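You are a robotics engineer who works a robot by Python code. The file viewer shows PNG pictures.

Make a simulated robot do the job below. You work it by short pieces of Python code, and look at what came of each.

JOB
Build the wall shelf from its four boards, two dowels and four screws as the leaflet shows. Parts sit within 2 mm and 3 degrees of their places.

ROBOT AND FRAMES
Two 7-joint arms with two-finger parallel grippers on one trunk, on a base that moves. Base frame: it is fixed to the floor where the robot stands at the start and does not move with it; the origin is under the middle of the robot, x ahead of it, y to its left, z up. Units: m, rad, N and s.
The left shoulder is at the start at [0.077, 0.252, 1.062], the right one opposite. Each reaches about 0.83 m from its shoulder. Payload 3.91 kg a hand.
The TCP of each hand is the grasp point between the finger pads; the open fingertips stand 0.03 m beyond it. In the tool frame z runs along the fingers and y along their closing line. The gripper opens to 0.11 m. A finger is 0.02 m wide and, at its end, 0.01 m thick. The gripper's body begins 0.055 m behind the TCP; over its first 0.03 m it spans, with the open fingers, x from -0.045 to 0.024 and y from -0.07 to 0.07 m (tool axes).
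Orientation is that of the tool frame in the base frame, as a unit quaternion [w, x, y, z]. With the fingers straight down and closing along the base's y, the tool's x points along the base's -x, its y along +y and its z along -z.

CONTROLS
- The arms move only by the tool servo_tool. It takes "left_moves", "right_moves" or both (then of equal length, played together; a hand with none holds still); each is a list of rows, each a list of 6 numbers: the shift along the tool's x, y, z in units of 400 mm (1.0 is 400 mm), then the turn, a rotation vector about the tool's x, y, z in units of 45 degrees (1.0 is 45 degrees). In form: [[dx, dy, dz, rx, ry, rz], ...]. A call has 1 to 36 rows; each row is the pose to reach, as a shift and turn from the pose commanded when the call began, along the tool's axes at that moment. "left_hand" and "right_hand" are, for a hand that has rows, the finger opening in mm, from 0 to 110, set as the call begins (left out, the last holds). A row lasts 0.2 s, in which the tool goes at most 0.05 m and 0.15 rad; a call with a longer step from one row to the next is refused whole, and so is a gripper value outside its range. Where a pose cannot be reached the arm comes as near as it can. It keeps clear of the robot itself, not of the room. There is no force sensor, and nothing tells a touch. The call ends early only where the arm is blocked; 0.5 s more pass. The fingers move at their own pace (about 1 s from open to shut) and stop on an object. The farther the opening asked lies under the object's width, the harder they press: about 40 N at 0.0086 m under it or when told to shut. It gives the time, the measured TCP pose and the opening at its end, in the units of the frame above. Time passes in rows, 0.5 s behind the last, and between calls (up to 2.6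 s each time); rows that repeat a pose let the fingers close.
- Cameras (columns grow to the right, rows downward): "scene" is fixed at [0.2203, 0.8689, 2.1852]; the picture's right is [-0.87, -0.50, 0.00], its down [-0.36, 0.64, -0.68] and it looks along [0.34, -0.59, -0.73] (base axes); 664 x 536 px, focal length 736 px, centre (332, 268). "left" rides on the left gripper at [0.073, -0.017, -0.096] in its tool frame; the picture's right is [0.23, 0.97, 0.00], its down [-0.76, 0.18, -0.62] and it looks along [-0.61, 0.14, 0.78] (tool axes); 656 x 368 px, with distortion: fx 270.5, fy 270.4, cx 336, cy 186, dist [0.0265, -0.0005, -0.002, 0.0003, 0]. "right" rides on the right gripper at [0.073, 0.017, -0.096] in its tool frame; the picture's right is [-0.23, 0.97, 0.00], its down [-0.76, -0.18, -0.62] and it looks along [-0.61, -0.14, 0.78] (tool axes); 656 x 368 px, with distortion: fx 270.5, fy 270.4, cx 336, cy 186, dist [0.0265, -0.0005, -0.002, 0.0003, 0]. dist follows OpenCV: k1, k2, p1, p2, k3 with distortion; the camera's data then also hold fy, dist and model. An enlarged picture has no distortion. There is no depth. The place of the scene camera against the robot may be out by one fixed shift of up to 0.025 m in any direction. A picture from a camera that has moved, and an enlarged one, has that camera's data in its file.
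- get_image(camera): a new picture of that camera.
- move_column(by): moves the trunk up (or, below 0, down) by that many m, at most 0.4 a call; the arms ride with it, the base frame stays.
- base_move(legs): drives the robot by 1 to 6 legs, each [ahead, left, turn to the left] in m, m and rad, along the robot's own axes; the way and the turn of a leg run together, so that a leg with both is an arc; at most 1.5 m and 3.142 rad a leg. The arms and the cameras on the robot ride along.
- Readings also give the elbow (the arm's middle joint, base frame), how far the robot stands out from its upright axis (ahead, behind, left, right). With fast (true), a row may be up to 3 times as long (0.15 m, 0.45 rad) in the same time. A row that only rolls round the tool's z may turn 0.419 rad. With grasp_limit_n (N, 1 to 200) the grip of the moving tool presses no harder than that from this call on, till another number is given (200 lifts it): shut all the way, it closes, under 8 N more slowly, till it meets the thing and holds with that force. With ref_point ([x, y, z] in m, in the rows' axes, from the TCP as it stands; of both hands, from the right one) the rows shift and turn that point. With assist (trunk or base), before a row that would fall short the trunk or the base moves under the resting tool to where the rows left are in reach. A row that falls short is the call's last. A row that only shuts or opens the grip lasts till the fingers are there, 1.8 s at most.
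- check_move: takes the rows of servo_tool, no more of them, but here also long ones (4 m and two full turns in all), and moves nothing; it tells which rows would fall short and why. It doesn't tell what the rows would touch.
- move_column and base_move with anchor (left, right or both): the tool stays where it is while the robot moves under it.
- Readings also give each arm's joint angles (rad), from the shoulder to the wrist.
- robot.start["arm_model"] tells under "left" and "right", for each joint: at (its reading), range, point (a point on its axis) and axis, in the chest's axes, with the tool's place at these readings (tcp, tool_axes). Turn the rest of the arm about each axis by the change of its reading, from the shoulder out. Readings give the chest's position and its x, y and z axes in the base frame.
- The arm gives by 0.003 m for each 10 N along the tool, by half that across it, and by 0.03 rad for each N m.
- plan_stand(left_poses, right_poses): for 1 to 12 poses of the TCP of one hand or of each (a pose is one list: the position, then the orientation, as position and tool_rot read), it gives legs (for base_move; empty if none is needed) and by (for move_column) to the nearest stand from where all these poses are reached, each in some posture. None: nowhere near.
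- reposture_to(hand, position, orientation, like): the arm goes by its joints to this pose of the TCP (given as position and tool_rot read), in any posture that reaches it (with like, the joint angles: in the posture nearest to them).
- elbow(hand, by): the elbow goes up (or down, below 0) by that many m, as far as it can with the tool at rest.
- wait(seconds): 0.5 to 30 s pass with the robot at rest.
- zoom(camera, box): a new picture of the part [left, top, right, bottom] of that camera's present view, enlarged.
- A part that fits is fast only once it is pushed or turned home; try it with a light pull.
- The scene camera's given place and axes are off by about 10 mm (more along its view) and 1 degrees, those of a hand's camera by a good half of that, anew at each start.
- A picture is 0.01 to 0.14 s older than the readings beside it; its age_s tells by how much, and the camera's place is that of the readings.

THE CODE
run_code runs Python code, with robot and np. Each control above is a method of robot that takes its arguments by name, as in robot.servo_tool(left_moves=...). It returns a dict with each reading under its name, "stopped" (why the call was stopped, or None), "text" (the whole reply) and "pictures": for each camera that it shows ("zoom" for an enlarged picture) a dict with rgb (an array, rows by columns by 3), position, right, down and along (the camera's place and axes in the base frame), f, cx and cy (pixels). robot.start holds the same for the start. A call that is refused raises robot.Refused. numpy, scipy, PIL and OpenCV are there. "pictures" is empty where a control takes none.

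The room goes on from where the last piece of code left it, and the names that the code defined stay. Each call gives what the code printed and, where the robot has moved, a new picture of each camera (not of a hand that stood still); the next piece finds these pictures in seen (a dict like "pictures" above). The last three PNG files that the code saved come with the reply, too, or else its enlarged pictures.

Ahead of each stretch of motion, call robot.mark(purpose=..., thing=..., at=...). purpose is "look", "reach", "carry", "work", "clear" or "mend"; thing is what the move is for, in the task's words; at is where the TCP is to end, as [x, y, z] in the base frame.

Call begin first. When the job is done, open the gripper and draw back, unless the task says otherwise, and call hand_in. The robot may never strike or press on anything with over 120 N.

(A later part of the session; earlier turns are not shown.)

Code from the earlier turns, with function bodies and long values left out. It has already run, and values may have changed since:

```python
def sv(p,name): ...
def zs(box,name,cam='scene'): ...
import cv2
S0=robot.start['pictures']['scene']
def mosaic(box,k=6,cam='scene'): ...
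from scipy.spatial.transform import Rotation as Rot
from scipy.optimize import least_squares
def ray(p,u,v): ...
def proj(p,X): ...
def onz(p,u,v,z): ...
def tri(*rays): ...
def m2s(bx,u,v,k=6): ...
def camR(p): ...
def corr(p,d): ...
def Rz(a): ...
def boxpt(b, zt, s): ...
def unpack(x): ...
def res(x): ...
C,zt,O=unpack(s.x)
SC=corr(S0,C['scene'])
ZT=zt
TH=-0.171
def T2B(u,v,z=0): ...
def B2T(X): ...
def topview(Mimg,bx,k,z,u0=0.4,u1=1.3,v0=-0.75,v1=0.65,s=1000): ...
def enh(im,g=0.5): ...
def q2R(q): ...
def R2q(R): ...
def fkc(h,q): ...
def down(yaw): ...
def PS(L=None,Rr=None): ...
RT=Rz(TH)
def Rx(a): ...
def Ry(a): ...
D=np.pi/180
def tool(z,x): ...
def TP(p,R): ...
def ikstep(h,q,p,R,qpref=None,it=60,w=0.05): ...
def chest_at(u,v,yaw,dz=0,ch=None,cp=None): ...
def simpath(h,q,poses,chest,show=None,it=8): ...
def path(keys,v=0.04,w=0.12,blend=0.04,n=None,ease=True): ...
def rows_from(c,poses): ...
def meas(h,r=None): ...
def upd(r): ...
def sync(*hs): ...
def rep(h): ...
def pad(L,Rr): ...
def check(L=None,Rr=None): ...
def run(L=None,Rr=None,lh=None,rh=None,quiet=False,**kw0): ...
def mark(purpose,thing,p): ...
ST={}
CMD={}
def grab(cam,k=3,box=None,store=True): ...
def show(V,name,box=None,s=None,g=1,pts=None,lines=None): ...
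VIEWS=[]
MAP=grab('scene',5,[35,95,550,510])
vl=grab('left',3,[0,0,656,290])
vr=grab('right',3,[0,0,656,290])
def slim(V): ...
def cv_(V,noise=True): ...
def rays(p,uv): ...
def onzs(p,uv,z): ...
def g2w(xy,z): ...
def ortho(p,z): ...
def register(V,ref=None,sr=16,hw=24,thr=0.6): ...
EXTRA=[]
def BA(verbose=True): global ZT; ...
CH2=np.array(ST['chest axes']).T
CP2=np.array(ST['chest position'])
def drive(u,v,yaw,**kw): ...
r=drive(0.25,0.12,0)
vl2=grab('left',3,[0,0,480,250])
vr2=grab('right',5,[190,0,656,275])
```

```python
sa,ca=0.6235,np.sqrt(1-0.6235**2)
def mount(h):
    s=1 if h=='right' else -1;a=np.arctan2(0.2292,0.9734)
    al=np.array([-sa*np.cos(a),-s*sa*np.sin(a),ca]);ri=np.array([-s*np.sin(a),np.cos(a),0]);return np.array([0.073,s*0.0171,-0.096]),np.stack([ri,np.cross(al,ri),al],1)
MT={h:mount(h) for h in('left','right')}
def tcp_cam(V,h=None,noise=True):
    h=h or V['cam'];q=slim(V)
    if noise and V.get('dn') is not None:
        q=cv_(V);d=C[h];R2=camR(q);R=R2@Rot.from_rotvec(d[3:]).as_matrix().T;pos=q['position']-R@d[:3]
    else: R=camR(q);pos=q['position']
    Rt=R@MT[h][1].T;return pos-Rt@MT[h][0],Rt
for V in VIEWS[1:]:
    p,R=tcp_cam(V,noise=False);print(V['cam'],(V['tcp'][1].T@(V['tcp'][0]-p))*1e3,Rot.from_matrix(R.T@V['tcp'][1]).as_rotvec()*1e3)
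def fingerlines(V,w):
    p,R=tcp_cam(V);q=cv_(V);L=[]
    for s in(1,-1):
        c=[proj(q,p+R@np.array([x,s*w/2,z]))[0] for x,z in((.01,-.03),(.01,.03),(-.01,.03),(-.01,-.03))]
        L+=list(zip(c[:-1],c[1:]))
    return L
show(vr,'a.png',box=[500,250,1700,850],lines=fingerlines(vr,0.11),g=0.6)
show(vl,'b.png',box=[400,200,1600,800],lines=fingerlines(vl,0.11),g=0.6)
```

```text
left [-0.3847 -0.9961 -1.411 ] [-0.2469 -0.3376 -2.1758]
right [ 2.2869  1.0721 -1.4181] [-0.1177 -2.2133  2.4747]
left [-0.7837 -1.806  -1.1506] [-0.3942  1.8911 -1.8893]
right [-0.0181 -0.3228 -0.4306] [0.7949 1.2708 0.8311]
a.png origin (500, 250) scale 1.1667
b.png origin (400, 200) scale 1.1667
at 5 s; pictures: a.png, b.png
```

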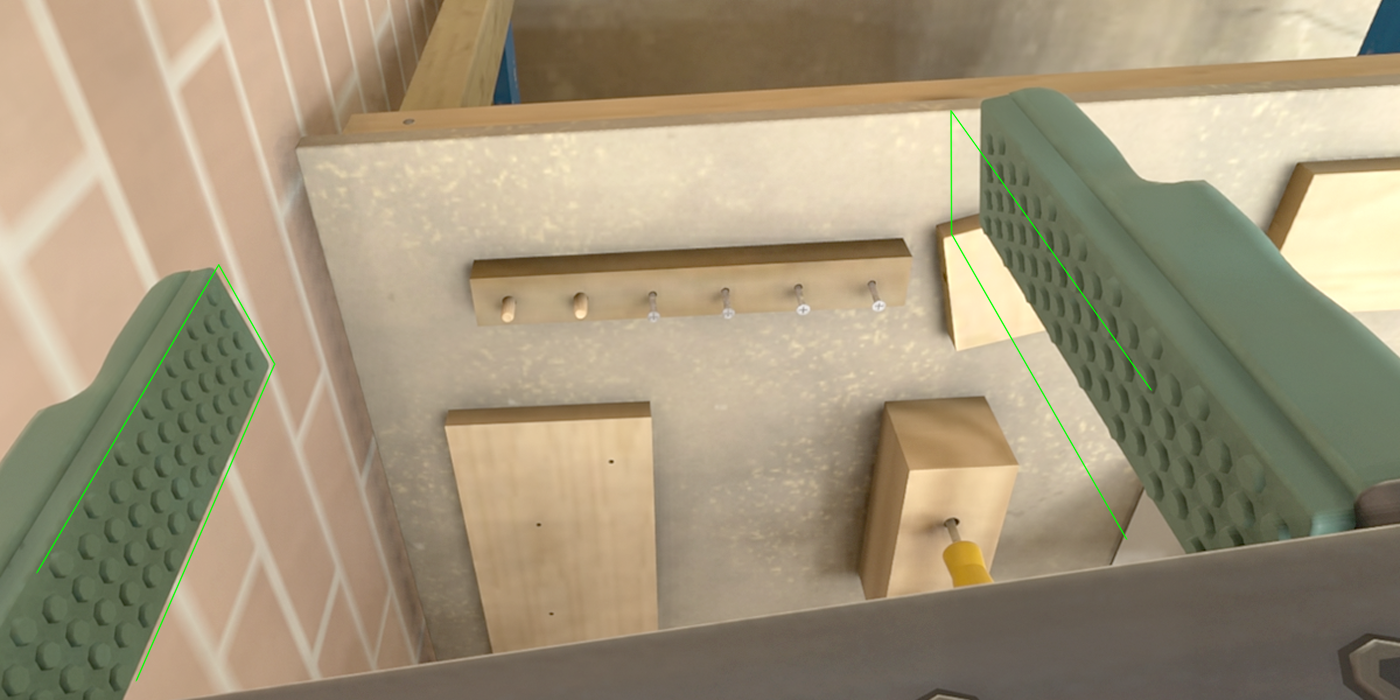

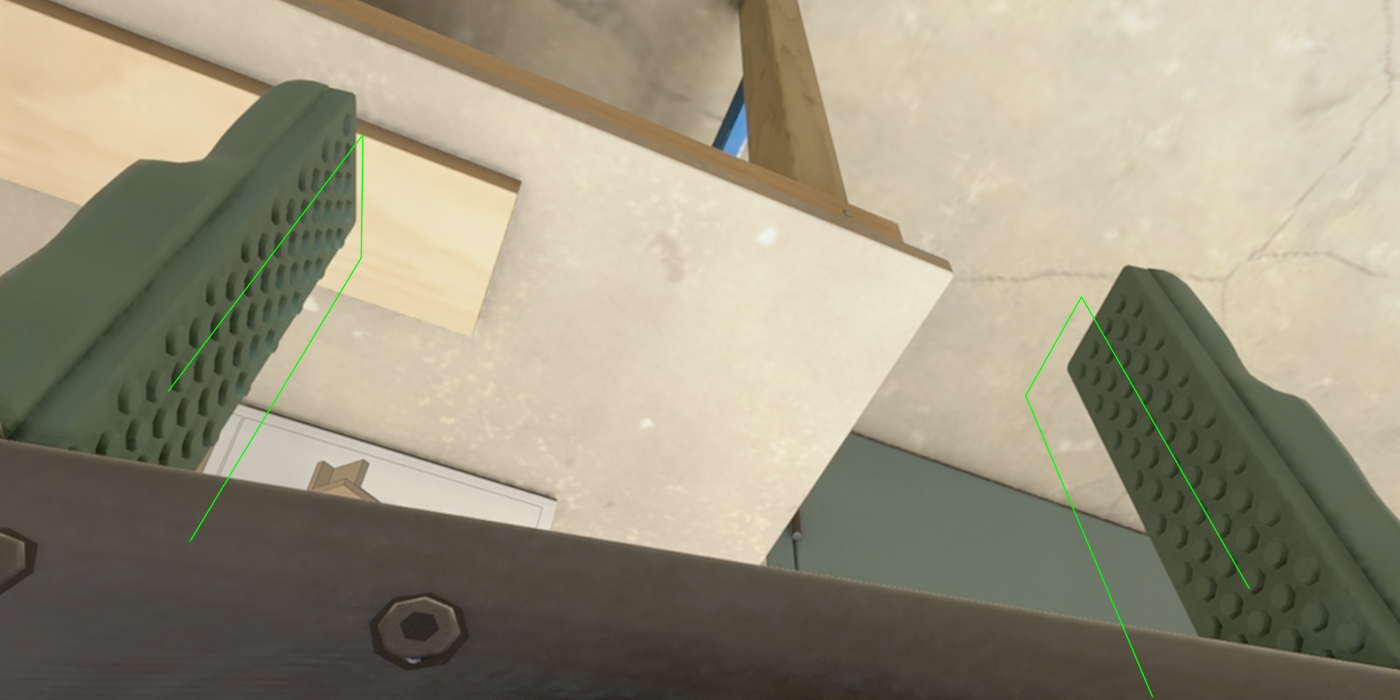

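```python
def unshow(uv,org,s): return (np.array(uv,float)+.5)/s-.5+np.array(org)
FING={'right':[(vr,(.0098,-.0555,.03),unshow((216,266),(500,250),1.1667)),(vr,(-.0098,-.0555,.03),unshow((269,366),(500,250),1.1667)),(vr,(.0098,.0555,.03),unshow((980,101),(500,250),1.1667)),(vr,(-.0098,.0555,.03),unshow((981,230),(500,250),1.1667))],
'left':[(vl,(.0098,-.0555,.03),unshow((356,93),(400,200),1.1667)),(vl,(-.0098,-.0555,.03),unshow((357,222),(400,200),1.1667)),(vl,(.0098,.0555,.03),unshow((1127,265),(400,200),1.1667)),(vl,(-.0098,.0555,.03),unshow((1067,368),(400,200),1.1667))]}
def toolcam(V,Cc=None):
    """the view's camera in its own tool frame"""
    h=V['cam'];q=dict(slim(V));q['position']=MT[h][0];q['right'],q['down'],q['along']=MT[h][1].T
    q=corr(q,(Cc or C)[h]);q['rgb']=V.get('rgb');return q
def fing_res(Cc,z):
    r=[]
    for h in FING:
        for V,X,uv in FING[h]: r+=list((proj(toolcam(V,Cc),np.array(X))[0]-uv)/V['f']*0.14/0.0007)
    return np.array(r)
EXTRA[:]=[fing_res];BA();print(fing_res(C,ZT))
lib4=r'''
from scipy.ndimage import map_coordinates,gaussian_filter1d
def box_edges(dims):
    h=np.array(dims)/2;E=[]
    for ax in range(3):
        o=[i for i in range(3) if i!=ax]
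        for s1 in(-1,1):
            for s2 in(-1,1):
                a=np.zeros(3);a[o[0]]=s1;a[o[1]]=s2;b=a.copy();a[ax]=-1;b[ax]=1
                n1=np.zeros(3);n1[o[0]]=s1;n2=np.zeros(3);n2[o[1]]=s2
                E.append((a,b,n1,n2))
    return E
def vis_edges(q,p,R,dims):
    h=np.array(dims)/2;c=R.T@(q['position']-p);out=[]
    for a,b,n1,n2 in box_edges(dims):
        v=[(c-a*h)@n>0 for n in(n1,n2)]
        if any(v): out.append((a,b,n1,n2,v))
    return out
def boxlines(q,p,R,dims):
    h=np.array(dims)/2;L=[]
    for a,b,*_ in vis_edges(q,p,R,dims):
        X=p+(np.linspace(a,b,9)*h)@R.T;ok=(X-q['position'])@q['along']>0.02;uv=proj(q,X)
        L+=[(uv[i],uv[i+1]) for i in range(8) if ok[i] and ok[i+1]]
    return L
def woodmask(V):
    if 'wm' not in V:
        im=V['rgb'].astype(np.int16)
        bad=((im[...,1]>im[...,0]+2)|(im.sum(2)<12)|((im[...,2]>im[...,0]*0.93)&(im.sum(2)<330))).astype(np.uint8)
        bad=cv2.morphologyEx(bad,cv2.MORPH_OPEN,np.ones((5,5),np.uint8))
        V['wm']=cv2.dilate(bad,np.ones((15,15),np.uint8))==0
    return V['wm']
def find_edges(V,q,p,R,dims,sr_mm=3,n=24,sel=None,ming=2.0):
    h=np.array(dims)/2;im=V['rgb'];wm=woodmask(V);H,W=im.shape[:2];out=[]
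    for a,b,n1,n2,v in vis_edges(q,p,R,dims):
        if sel and not sel(a,b,n1,n2,v): continue
        L=np.linalg.norm((b-a)*h);m=n if L>0.03 else 5
        for t in np.linspace(0,1,m+2)[1:-1] if L>0.03 else np.linspace(.25,.75,m):
            s=a+(b-a)*t;X=p+R@(s*h);z=(X-q['position'])@q['along']
            if z<0.03: continue
            u0=proj(q,X)[0];d=proj(q,X+R@(b-a)*1e-4)[0]-u0
            if np.linalg.norm(d)<1e-9: continue
            d/=np.linalg.norm(d);nn=np.array([-d[1],d[0]]);sr=max(3,sr_mm*1e-3*q['f']/z)
            ss=np.arange(-sr-3,sr+3,0.5);G=u0+ss[:,None,None]*nn+np.arange(-4,5,2)[None,:,None]*d
            if G[...,0].min()<1 or G[...,1].min()<1 or G[...,0].max()>W-2 or G[...,1].max()>H-2: continue
            pr=cv2.remap(im,G[...,0].astype(np.float32),G[...,1].astype(np.float32),cv2.INTER_LINEAR).astype(float).mean(1)
            g=np.linalg.norm(gaussian_filter1d(pr,2.0,axis=0,order=1),axis=1)*2
            i=6+np.argmax(g[6:-6])
            if g[i]<ming or g[i]<g[i-1] or g[i]<g[i+1]: continue
            e=ss[i]+.25*(g[i-1]-g[i+1])/(g[i-1]+g[i+1]-2*g[i]-1e-9);u=u0+e*nn
            if not wm[int(u[1]),int(u[0])]: continue
            out.append((s,u,nn,z/q['f'],(tuple(a),tuple(b))))
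    return out
def fitbox(views,p,R,dims,free='xyw',fdims='',srs=(4,2,1),sel=None,qs=None,verbose=True,sig=0.0002):
    """free: x y z (table axes), r p w (turns about u, v, z); fdims: 0 1 2"""
    p=np.array(p,float);dims=np.array(dims,float);qs=qs or [cv_(V) for V in views]
    def app(x):
        d=dict(zip(list(free)+list(fdims),x));dd=dims+np.array([d.get(k,0) for k in '012'])
        return p+RT@np.array([d.get(k,0) for k in 'xyz']),Rot.from_rotvec(RT@np.array([d.get(k,0) for k in 'rpw'])).as_matrix()@R,dd
    for sr in srs:
        E=[find_edges(V,q,p,R,dims,sr,sel=sel) for V,q in zip(views,qs)]
        A=[(q,)+tuple(np.array([e[i] for e in es]) for i in range(4)) for q,es in zip(qs,E) if es]
        def rs(x):
            p2,R2,dd=app(x)
            return np.concatenate([((proj(q,p2+(s*dd/2)@R2.T)-u)*nn).sum(1)*sc/sig for q,s,u,nn,sc in A]+[x/0.02])
        s=least_squares(rs,np.zeros(len(free)+len(fdims)),loss='cauchy' if sr<3 else 'soft_l1',f_scale=max(1,sr/1.5),x_scale=1e-3);p,R,dims=app(s.x)
    if verbose:
        r=s.fun[:-len(s.x)]*sig*1e3
        print('fit T',np.round(B2T(p),5),'rv deg',np.round(Rot.from_matrix(RT.T@R).as_rotvec()/D,2),'dims',np.round(dims*1e3,2),'n',[len(e) for e in E],'med mm',round(float(np.median(np.abs(r))),3),'sd',np.round(np.sqrt(np.diag(np.linalg.pinv(s.jac.T@s.jac)))*1e3,2))
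    global LASTE;LASTE=E
    return p,R,dims
'''
exec(lib4)
def remap_old(X):  # point found with the first calibration -> present one, via the scene ray
    uv=proj(SC,X)[0];return onz(corr(S0,C['scene']),*uv,X[2]-zt+ZT)
def oldbox(n):
    b=O[n];return remap_old(np.array([b[0],b[1],zt+b[5]/2])),Rz(b[2]),b[3:]
PARTS={}
PARTS['shelf']=fitbox([MAP,vl,vr,vr2],*oldbox('shelf'),free='xyzw',fdims='012')
PARTS['back']=fitbox([MAP,vr,vr2],*oldbox('back'),free='xyzw',fdims='012')
PARTS['br1']=fitbox([MAP,vr,vr2],*oldbox('br1'),free='xyzw',fdims='012')
PARTS['rack']=fitbox([MAP,vr,vr2],*oldbox('rack'),free='xyzw',fdims='012')
PARTS['blk']=fitbox([MAP,vr,vr2],*oldbox('blk'),free='xyzw',fdims='012')
show(vr2,'a.png',lines=sum([boxlines(cv_(vr2),*PARTS[n]) for n in PARTS],[]))
```

```text
scene [  4.32  10.91  19.86 -15.41  -6.29  -1.29] +- [1.15 0.62 1.31 0.2  0.7  0.66]
left [-4.58  5.59  6.47  0.67 -4.7  -4.23] +- [0.38 0.37 0.68 0.93 1.11 1.07]
right [ 1.86 -1.89  6.33  9.14 -7.4   2.37] +- [0.38 0.37 0.68 0.92 1.03 1.07]
ZT 0.79835 +- 0.00078 rms 0.55
  v 1 left tcp noise mm [-0.53  0.07  0.02] mrad [-0.7 -0.5 -0.3]
  v 2 right tcp noise mm [-0.42  0.38 -0.08] mrad [-0.1  0.2 -0.3]
  v 3 left tcp noise mm [ 0.27 -0.33 -0.07] mrad [0.5 0.6 0.5]
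  v 4 right tcp noise mm [ 0.8  -0.16  0.23] mrad [ 0.1 -0.  -0. ]
[-0.7915 -0.0004  0.2085  0.0045 -0.1954 -0.251  -0.6327 -0.815   0.5807  0.0547  0.2608  0.5297 -0.3823  0.2126 -0.4545  0.5381]
fit T [0.6892 0.1195 0.8073] rv deg [ 0.    0.   -0.25] dims [ 99.51 319.1   16.89] n [103, 140, 69, 38] med mm 0.082 sd [0.03 0.03 0.06 0.22 0.05 0.05 0.1 ]
fit T [ 0.9595 -0.4986  0.8073] rv deg [ 0.    0.   -0.34] dims [319.95 145.15  17.81] n [155, 95, 133] med mm 0.036 sd [0.04 0.03 0.05 0.2  0.05 0.04 0.05]
fit T [ 0.7016 -0.1958  0.8073] rv deg [ 0.    0.   14.18] dims [89.79 79.64 17.1 ] n [117, 61, 158] med mm 0.057 sd [0.03 0.03 0.08 0.59 0.05 0.05 0.12]
fit T [ 0.6936 -0.3988  0.8099] rv deg [ 0.    0.   -0.23] dims [ 35.98 269.94  22.66] n [158, 126, 130] med mm 0.033 sd [0.02 0.02 0.04 0.2  0.04 0.04 0.06]
fit T [ 0.9052 -0.2235  0.8333] rv deg [0.   0.   0.46] dims [189.9   69.98  69.89] n [212, 146, 127] med mm 0.034 sd [0.03 0.02 0.04 0.2  0.05 0.04 0.05]
a.png origin (0, 0) scale 0.6009
at 5 s; pictures: a.png
```

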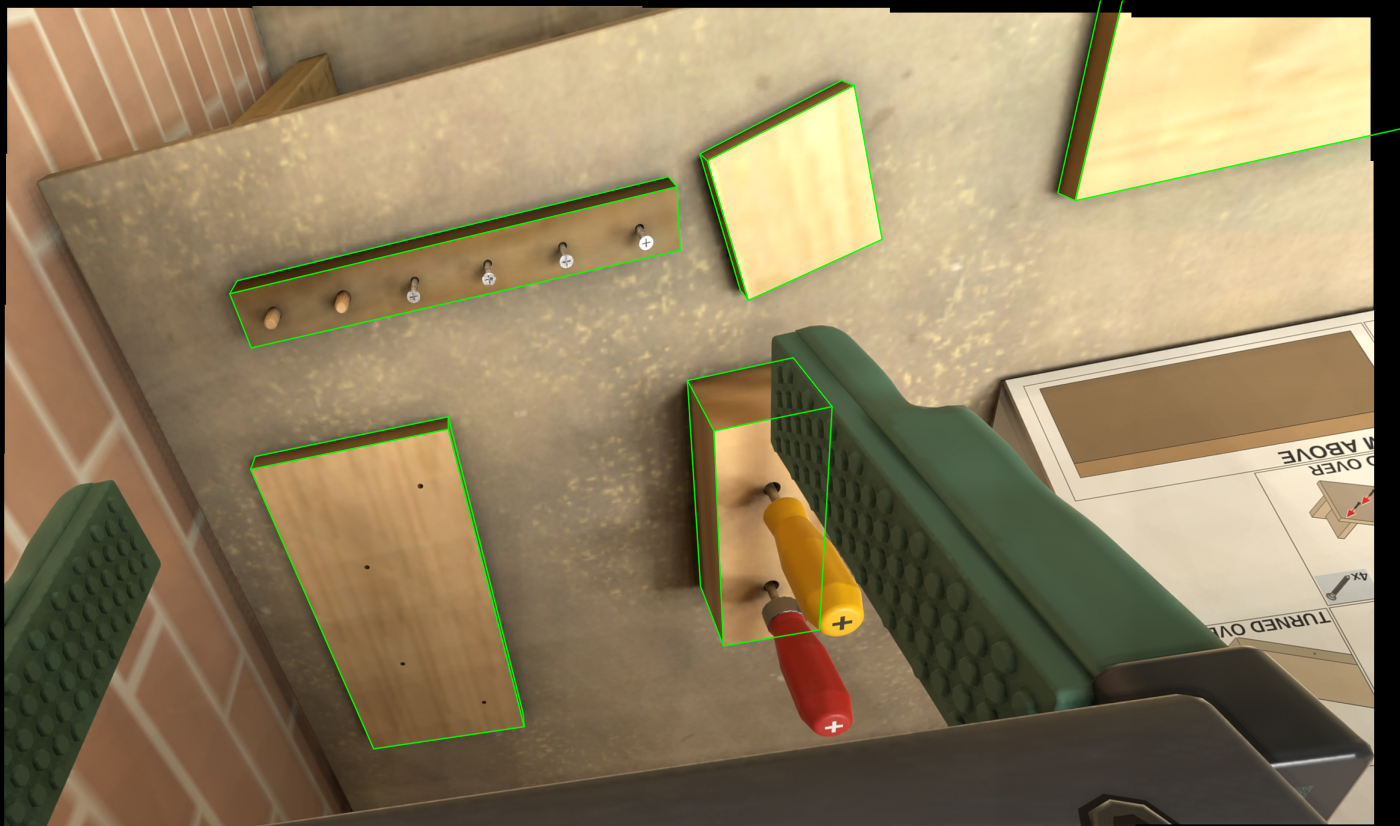

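```python
def chest_now(): return np.array(ST['chest axes']).T,np.array(ST['chest position'])
def sim(h,poses,every=4):
    o=simpath(h,ST[h+'_joint angles'],poses,chest_now())
    for i in list(range(0,len(o),every))+[len(o)-1]: print('  ',h,i,np.round(o[i][0],2),round(o[i][1],4),'elb',np.round(B2T(o[i][3][3]),2),'wr',np.round(B2T(o[i][3][5]),2))
    return o
for h in CMD: CMD[h]=tcp_cam({'left':vl2,'right':vr2}[h])
ps,Rs,_=PARTS['shelf']
Rg=Rs@tool([0,0,-1],[0,-1,0]);pg=ps+Rs@np.array([0,0.02,0]);pg[2]=0.895
L=path([CMD['left'],(pg+np.array([0,0,0.05]),Rg),(pg,Rg)],v=0.042,w=0.13)
sim('left',L);print(check(L))
mark('reach','shelf board',pg)
r=run(L,lh=110);print(r['text'])
```

```text
left 0 [ 2.12  0.71 -1.48  1.58 -1.36  1.83 -2.21] 0.0 elb [0.54 0.57 1.3 ] wr [0.75 0.36 1.38]
   left 4 [ 2.15  0.62 -1.72  1.71 -1.33  1.57 -1.58] 0.0 elb [0.56 0.55 1.3 ] wr [0.73 0.29 1.31]
   left 8 [ 2.01  0.47 -1.75  1.75 -1.45  1.44 -0.91] 0.0 elb [0.59 0.5  1.26] wr [0.71 0.22 1.23]
   left 12 [ 1.85  0.29 -1.77  1.67 -1.6   1.37 -0.28] 0.0 elb [0.61 0.44 1.21] wr [0.69 0.15 1.15]
   left 15 [ 1.7   0.23 -1.79  1.59 -1.73  1.32 -0.19] 0.0 elb [0.61 0.43 1.16] wr [0.69 0.14 1.08]
every row is in reach
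left T [0.6903 0.1384 0.897 ] err mm [ 1.  -1.1  2. ] deg [0.24 0.1  0.07] w 0.1102 q [1.611, 0.244, -1.674, 1.581, -1.805, 1.421, -0.211] elb [0.601 0.425 1.14 ]
clock: 8.4
left_position: [0.7038, 0.0189, 0.897]
left_tool_rot: [0.001, -0.643, 0.766, 0.002]
left_width: 0.1102
left_joint angles: [1.611, 0.244, -1.674, 1.581, -1.805, 1.421, -0.211]
left_elbow: [0.6649, 0.3162, 1.1403]
right_position: [0.5268, -0.4797, 1.2249]
right_tool_rot: [0.002, 0.084, 0.996, -0.001]
right_width: 0.11
right_joint angles: [0.375, 1.986, 0.134, 1.778, 2.025, -1.696, 0.248]
right_elbow: [0.2229, -0.4767, 1.363]
left joints allow a turn about the tool's z of: [2.793, -3.491]
trunk travel left (down, up): [-0.476, 0.039]
robot x, y, heading: [0.2623, 0.0825, -0.168]
stands out: [0.513, 0.28, 0.365, 0.627]
chest position: [0.2782, 0.0764, 1.2278]
chest axes: [[0.9478, -0.1606, -0.2754], [0.1671, 0.9859, 0.0001], [0.2716, -0.0461, 0.9613]]
at 8 s; pictures: scene, left
```

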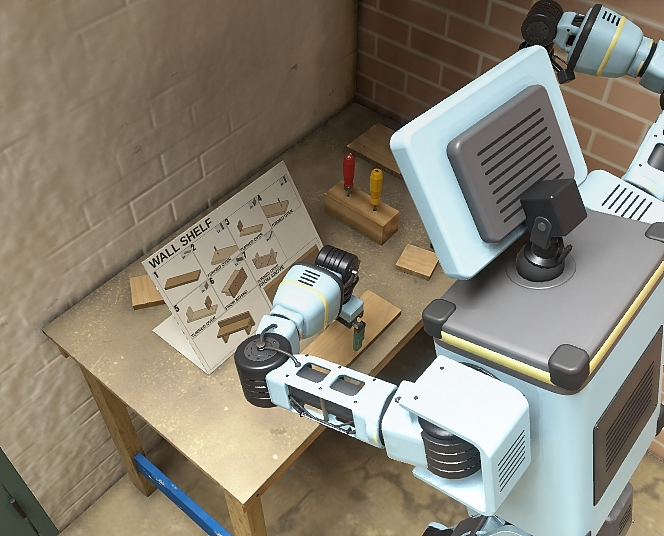

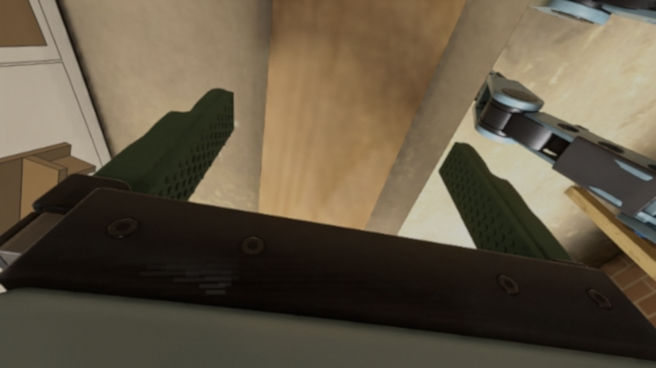

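```python
v5=grab('left',3,[50,0,560,260]);register(v5,sr=16,thr=0.5)
EXTRA[:]=[];BA()
EXTRA[:]=[lambda Cc,z:fing_res(Cc,z)*0.5];BA()
def refit():
    PARTS['shelf']=fitbox([MAP,vl,vr,vr2,v5],*PARTS['shelf'],free='xyzw',fdims='012')
refit()
def hand(V):
    p,R=tcp_cam(V);p0,R0=tcp_cam(V,noise=False);c=CMD[V['cam']]
    print('tcp fit',np.round(B2T(p),5),'fit-cmd mm',np.round(B2T(p-c[0])*1e3,2),'cam-cmd',np.round(B2T(p0-c[0])*1e3,2),'read-cmd',np.round(B2T(V['tcp'][0]-c[0])*1e3,2),'rot fit-cmd deg',np.round(B2T(Rot.from_matrix(R@c[1].T).as_rotvec())/D,2));return p,R
p,R=hand(v5);print('shelf in tool',R.T@(PARTS['shelf'][0]-p))
show(v5,'a.png',lines=boxlines(cv_(v5),*PARTS['shelf'])+fingerlines(v5,0.11),g=0.6)
```

```text
view 5 few inliers
scene [ 14.93  12.04  15.97 -15.42 -10.61  -6.06] +- [3.76 2.51 4.3  0.2  1.38 1.49]
left [-2.05  2.17 -1.4   0.73 -0.65 -9.18] +- [2.77 2.49 2.34 0.94 1.57 1.76]
right [ 2.8  -1.65  1.23  9.13 -3.45 -2.5 ] +- [1.89 2.02 2.05 0.93 1.5  1.76]
ZT 0.80352 +- 0.00252 rms 0.52
  v 1 left tcp noise mm [0.04 0.02 0.01] mrad [-0.7 -0.7 -0.3]
  v 2 right tcp noise mm [-0.12  0.09 -0.16] mrad [-0.2  0.2 -0.2]
  v 3 left tcp noise mm [-0.02 -0.04  0.03] mrad [0.6 0.7 0.5]
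  v 4 right tcp noise mm [ 0.1  -0.06  0.12] mrad [0.  0.  0.2]
scene [  6.01  10.66  20.22 -15.42  -7.03  -2.09] +- [1.6  0.88 1.91 0.2  0.88 0.89]
left [-4.64  5.31  5.25  0.67 -4.   -5.08] +- [0.7  0.68 1.25 0.93 1.22 1.24]
right [ 2.22 -1.4   5.73  9.12 -6.72  1.59] +- [0.65 0.65 1.2  0.93 1.15 1.24]
ZT 0.79963 +- 0.00131 rms 0.55
  v 1 left tcp noise mm [-0.37  0.06  0.01] mrad [-0.7 -0.6 -0.3]
  v 2 right tcp noise mm [-0.34  0.3  -0.09] mrad [-0.1  0.2 -0.3]
  v 3 left tcp noise mm [ 0.19 -0.25 -0.06] mrad [0.6 0.6 0.5]
  v 4 right tcp noise mm [ 0.58 -0.13  0.21] mrad [0.1 0.  0.1]
fit T [0.6885 0.1196 0.8084] rv deg [ 0.    0.   -0.19] dims [ 99.37 318.74  16.96] n [103, 140, 68, 39, 28] med mm 0.09 sd [0.03 0.03 0.06 0.22 0.05 0.05 0.1 ]
tcp fit [0.6882 0.1392 0.8963] fit-cmd mm [-1.09 -0.3   1.32] cam-cmd [-1.09 -0.3   1.32] read-cmd [ 0.99 -1.12  2.  ] rot fit-cmd deg [ 0.21  0.15 -0.07]
shelf in tool [ 0.02   -0.0006  0.0878]
a.png origin (0, 0) scale 0.915
at 8 s; pictures: a.png
```

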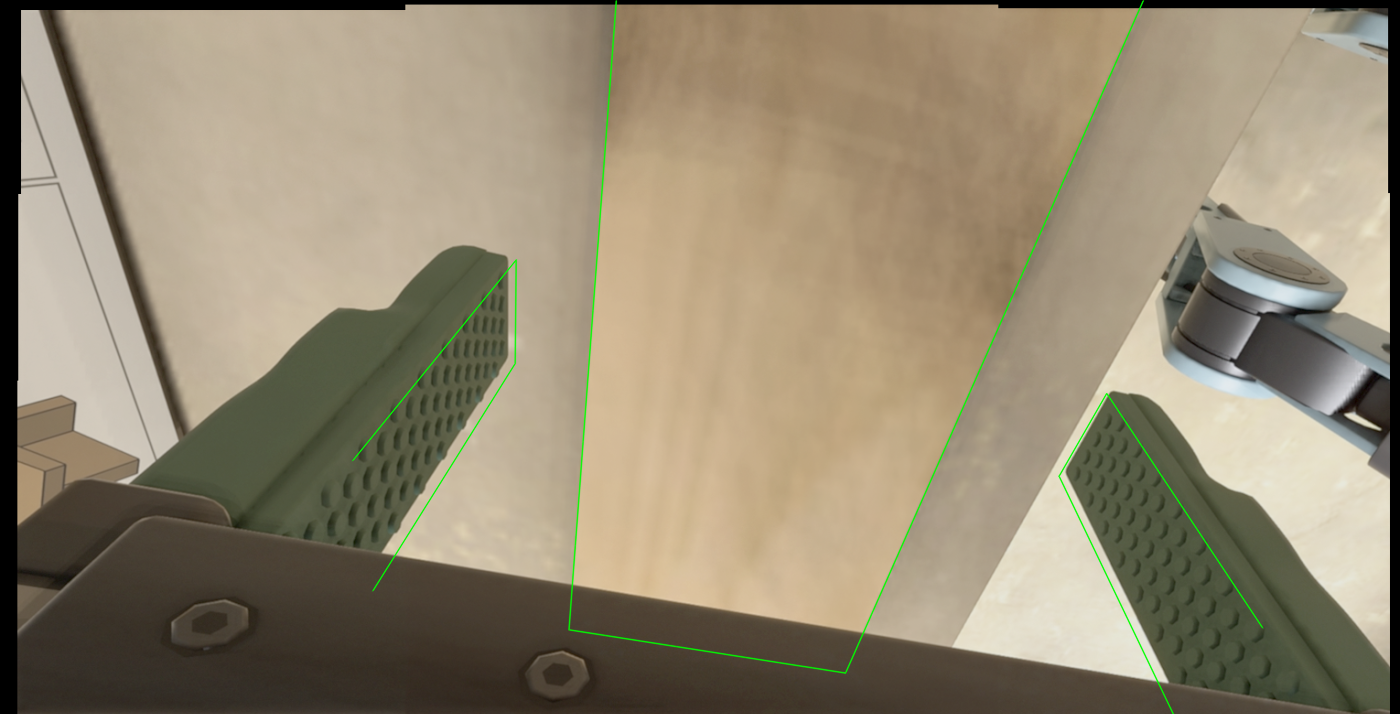

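```python
ps,Rs,_=PARTS['shelf']
pg=CMD['left'][0]+T2B(0.0004,0,0);pg[2]=0.8318
mark('reach','shelf board',pg)
run(path([CMD['left'],(pg,Rg)],v=0.03))
r=run([CMD['left']],lh=89)
HL=TP([0.68,0.1445,1.03],tool([0,-1,0],[0,0,1]))
HR0=TP([0.68,0.02,1.07],tool([0,1,0],[0,0,-1]))
L=path([CMD['left'],(pg+np.array([0,0,0.075]),Rg),HL],v=0.035,w=0.11)
Rr=path([CMD['right'],TP([0.68,-0.12,1.08],tool([0,1,0],[0,0,-1])),HR0],v=0.04,w=0.13)
print(len(L),len(Rr));sim('left',L);sim('right',Rr,3);print(check(L,Rr))
```

```text
left T [0.6902 0.1381 0.8331] err mm [ 0.4 -1.5  1.3] deg [0.24 0.1  0.07] w 0.1102 q [1.513, 0.213, -1.73, 1.473, -1.885, 1.323, -0.251] elb [0.592 0.416 1.109]
left T [0.6902 0.1382 0.8331] err mm [ 0.4 -1.4  1.3] deg [0.22 0.26 0.07] w 0.0996 q [1.513, 0.213, -1.73, 1.473, -1.885, 1.323, -0.251] elb [0.593 0.416 1.108]
19 22
   left 0 [ 1.54  0.22 -1.74  1.5  -1.87  1.32 -0.24] 0.0 elb [0.59 0.42 1.12] wr [0.69 0.14 1.03]
   left 4 [ 1.65  0.36 -1.67  1.7  -1.73  1.25 -0.23] 0.0 elb [0.59 0.47 1.16] wr [0.69 0.18 1.11]
   left 8 [ 1.5   0.57 -1.47  1.82 -1.64  0.98 -0.41] 0.0 elb [0.56 0.53 1.12] wr [0.69 0.25 1.11]
   left 12 [ 1.28  0.69 -1.25  1.86 -1.37  0.75 -0.76] 0.0 elb [0.51 0.57 1.08] wr [0.68 0.31 1.08]
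   left 16 [ 0.97  0.65 -0.96  1.81 -0.97  0.71 -1.24] 0.0 elb [0.47 0.56 1.02] wr [0.68 0.33 1.04]
   left 18 [ 0.9   0.62 -0.88  1.8  -0.89  0.74 -1.34] 0.0 elb [0.46 0.55 1.  ] wr [0.68 0.33 1.03]
   right 0 [ 0.39  2.02  0.08  1.79  2.07 -1.63  0.22] 0.0 elb [ 0.3  -0.43  1.37] wr [ 0.6  -0.38  1.41]
   right 3 [ 0.58  1.85 -0.03  1.91  2.08 -1.47  0.11] 0.0 elb [ 0.28 -0.45  1.32] wr [ 0.58 -0.38  1.38]
   right 6 [ 0.97  1.73 -0.46  2.    2.16 -1.24 -0.13] 0.0 elb [ 0.28 -0.46  1.27] wr [ 0.57 -0.38  1.33]
   right 9 [ 1.17  1.67 -0.82  2.03  2.38 -0.98 -0.55] 0.0 elb [ 0.29 -0.46  1.25] wr [ 0.58 -0.38  1.26]
   right 12 [ 1.16  1.54 -0.98  1.97  2.68 -0.88 -1.09] 0.0 elb [ 0.32 -0.46  1.21] wr [ 0.61 -0.36  1.19]
   right 15 [ 0.64  1.13 -0.39  1.83  2.56 -1.09 -1.29] 0.0 elb [ 0.36 -0.43  1.09] wr [ 0.65 -0.33  1.11]
   right 18 [ 0.6   0.61 -0.16  1.82  2.14 -1.3  -1.13] 0.0 elb [ 0.4  -0.31  0.97] wr [ 0.68 -0.25  1.08]
   right 21 [ 0.63  0.44 -0.24  1.87  1.94 -1.23 -1.04] 0.0 elb [ 0.41 -0.26  0.95] wr [ 0.68 -0.17  1.07]
   right 21 [ 0.63  0.44 -0.24  1.87  1.94 -1.23 -1.04] 0.0 elb [ 0.41 -0.26  0.95] wr [ 0.68 -0.17  1.07]
every row is in reach
at 10 s; pictures: scene, left
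```

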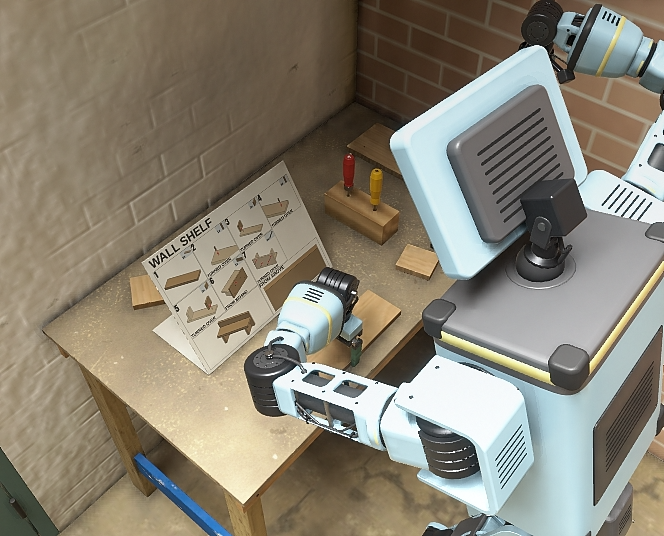

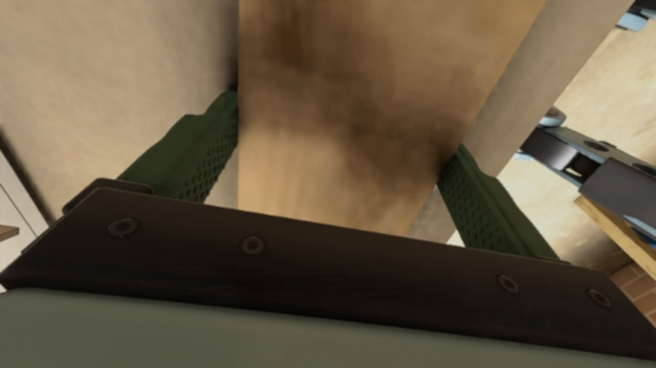

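```python
def rel(a,b): return a[1].T@(b[0]-a[0]),a[1].T@b[1]
def comp(a,b): return a[0]+a[1]@b[0],a[1]@b[1]
def inv(a): return -a[1].T@a[0],a[1].T
def handpts(h,w=0.11):
    s=1 if h=='right' else -1
    P=[(x,sy*(w/2+t),z) for x in(-.01,.01) for sy in(-1,1) for t,z in((0,.03),(.01,.03),(0,0),(.018,0),(0,-.03),(.02,-.03),(.02,-.055))]
    P+=[(x,y,z) for x in(-.045,-.01,.024) for y in(-.07,-.035,0,.035,.07) for z in(-.055,-.085)]
    P+=[(0.073+a,s*0.017+b,-0.1+c) for a in(-.022,.025) for b in(-.025,.025) for c in(-.03,.018)]
    P+=[(.055*np.cos(a),.055*np.sin(a),z) for a in np.arange(0,6.28,0.5) for z in(-.13,-.19,-.24)]
    return np.array(P)
def boxdist(X,p,R,dims):
    d=np.abs((X-p)@R)-np.array(dims)/2
    return (np.linalg.norm(np.maximum(d,0),axis=1)+np.minimum(d.max(1),0)).min()
DS=np.array([.1,.32,.018])
gl=rel(CMD['left'],(np.r_[ps[:2],ZT+.009-0.0013],Rs))
L2,R2=pad(L,Rr)
print([round(boxdist(b[0]+handpts('right')@b[1].T,*comp(a,gl),DS),3) for a,b in zip(L2,R2)])
mark('carry','shelf board',HL[0])
r=run(L,Rr,rh=110)
```

```text
[np.float64(0.459), np.float64(0.428), np.float64(0.388), np.float64(0.351), np.float64(0.318), np.float64(0.286), np.float64(0.257), np.float64(0.231), np.float64(0.208), np.float64(0.188), np.float64(0.172), np.float64(0.163), np.float64(0.162), np.float64(0.168), np.float64(0.179), np.float64(0.191), np.float64(0.196), np.float64(0.176), np.float64(0.139), np.float64(0.1), np.float64(0.071), np.float64(0.061)]
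left T [0.6804 0.1439 1.0315] err mm [ 0.4 -0.6  1.5] deg [0.09 0.24 0.04] w 0.0996 q [0.904, 0.616, -0.88, 1.801, -0.895, 0.735, -1.321] elb [0.461 0.548 1.   ]
right T [0.6792 0.0189 1.0719] err mm [-0.8 -1.1  1.9] deg [-0.05 -0.06 -0.01] w 0.11 q [0.846, 0.792, -0.693, 1.874, 2.358, -0.874, -1.302] elb [ 0.435 -0.353  1.026]
at 15 s; pictures: scene, right, left
```

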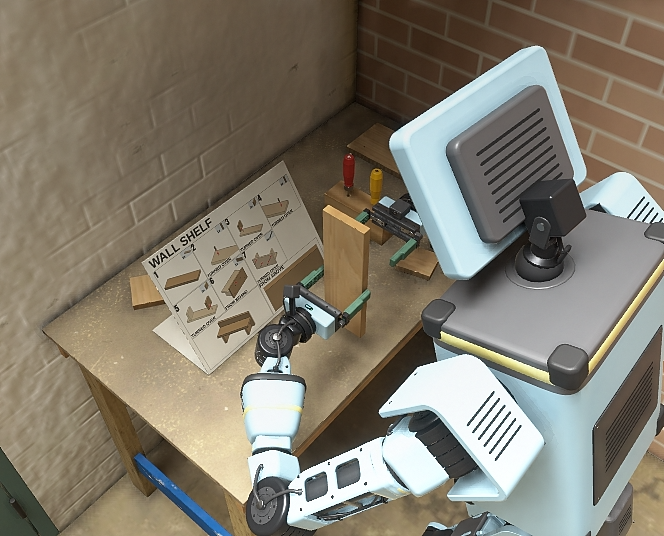

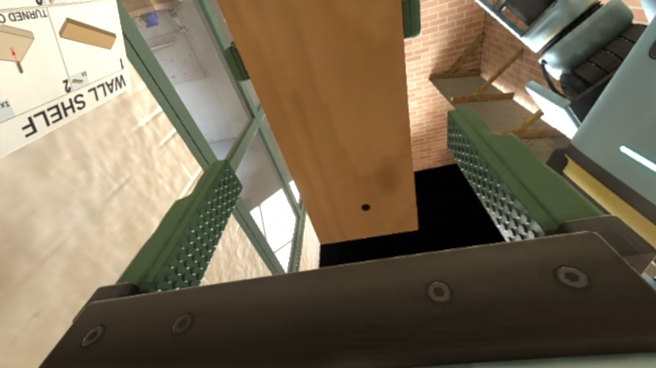

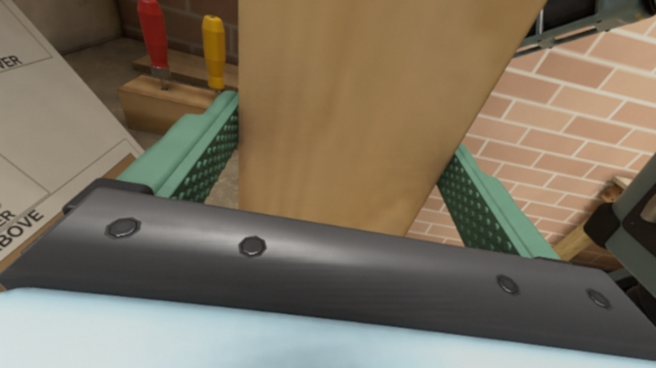

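```python
vs6=grab('scene',6,[290,180,440,350]);vr6=grab('right',3,[180,0,500,270]);vl6=grab('left',3,[80,0,560,260])
pl,Rl=hand(vl6);pr,Rr_=hand(vr6)
g0=comp((pl,Rl),gl)
print('pred',B2T(g0[0]))
fb=fitbox([vs6],*g0,DS,free='xyzrpw',srs=(4,2,1))
fb2=fitbox([vs6,vr6,vl6],*fb,free='xyzrpw',srs=(3,2,1))
print('in left',rel((pl,Rl),fb2[:2])[0],'in right',rel((pr,Rr_),fb2[:2])[0])
show(vs6,'a.png',lines=boxlines(cv_(vs6),*fb2));show(vr6,'b.png',lines=boxlines(cv_(vr6),*fb2))
```

```text
tcp fit [0.6797 0.1436 1.0305] fit-cmd mm [-0.31 -0.86  0.52] cam-cmd [-0.31 -0.86  0.52] read-cmd [ 0.44 -0.61  1.5 ] rot fit-cmd deg [ 0.11  0.01 -0.07]
tcp fit [0.6824 0.0188 1.0691] fit-cmd mm [ 2.42 -1.21 -0.91] cam-cmd [ 2.42 -1.21 -0.91] read-cmd [-0.8  -1.15  1.9 ] rot fit-cmd deg [-0.09 -0.15  0.09]
pred [0.6785 0.1191 1.0504]
fit T [0.6853 0.1131 1.0391] rv deg [-90.1    0.19  -0.  ] dims [100. 320.  18.] n [124] med mm 0.091 sd [0.57 0.73 1.06 0.84 0.81 1.45]
fit T [0.6832 0.1158 1.043 ] rv deg [-90.28   0.3   -0.35] dims [100. 320.  18.] n [124, 12, 1] med mm 0.108 sd [0.08 0.11 0.16 0.41 0.45 1.43]
in left [ 0.0125 -0.0036  0.0278] in right [ 0.026  -0.0009  0.097 ]
a.png origin (0, 0) scale 1.0784
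b.png origin (0, 0) scale 1.358
at 15 s; pictures: a.png, b.png
```

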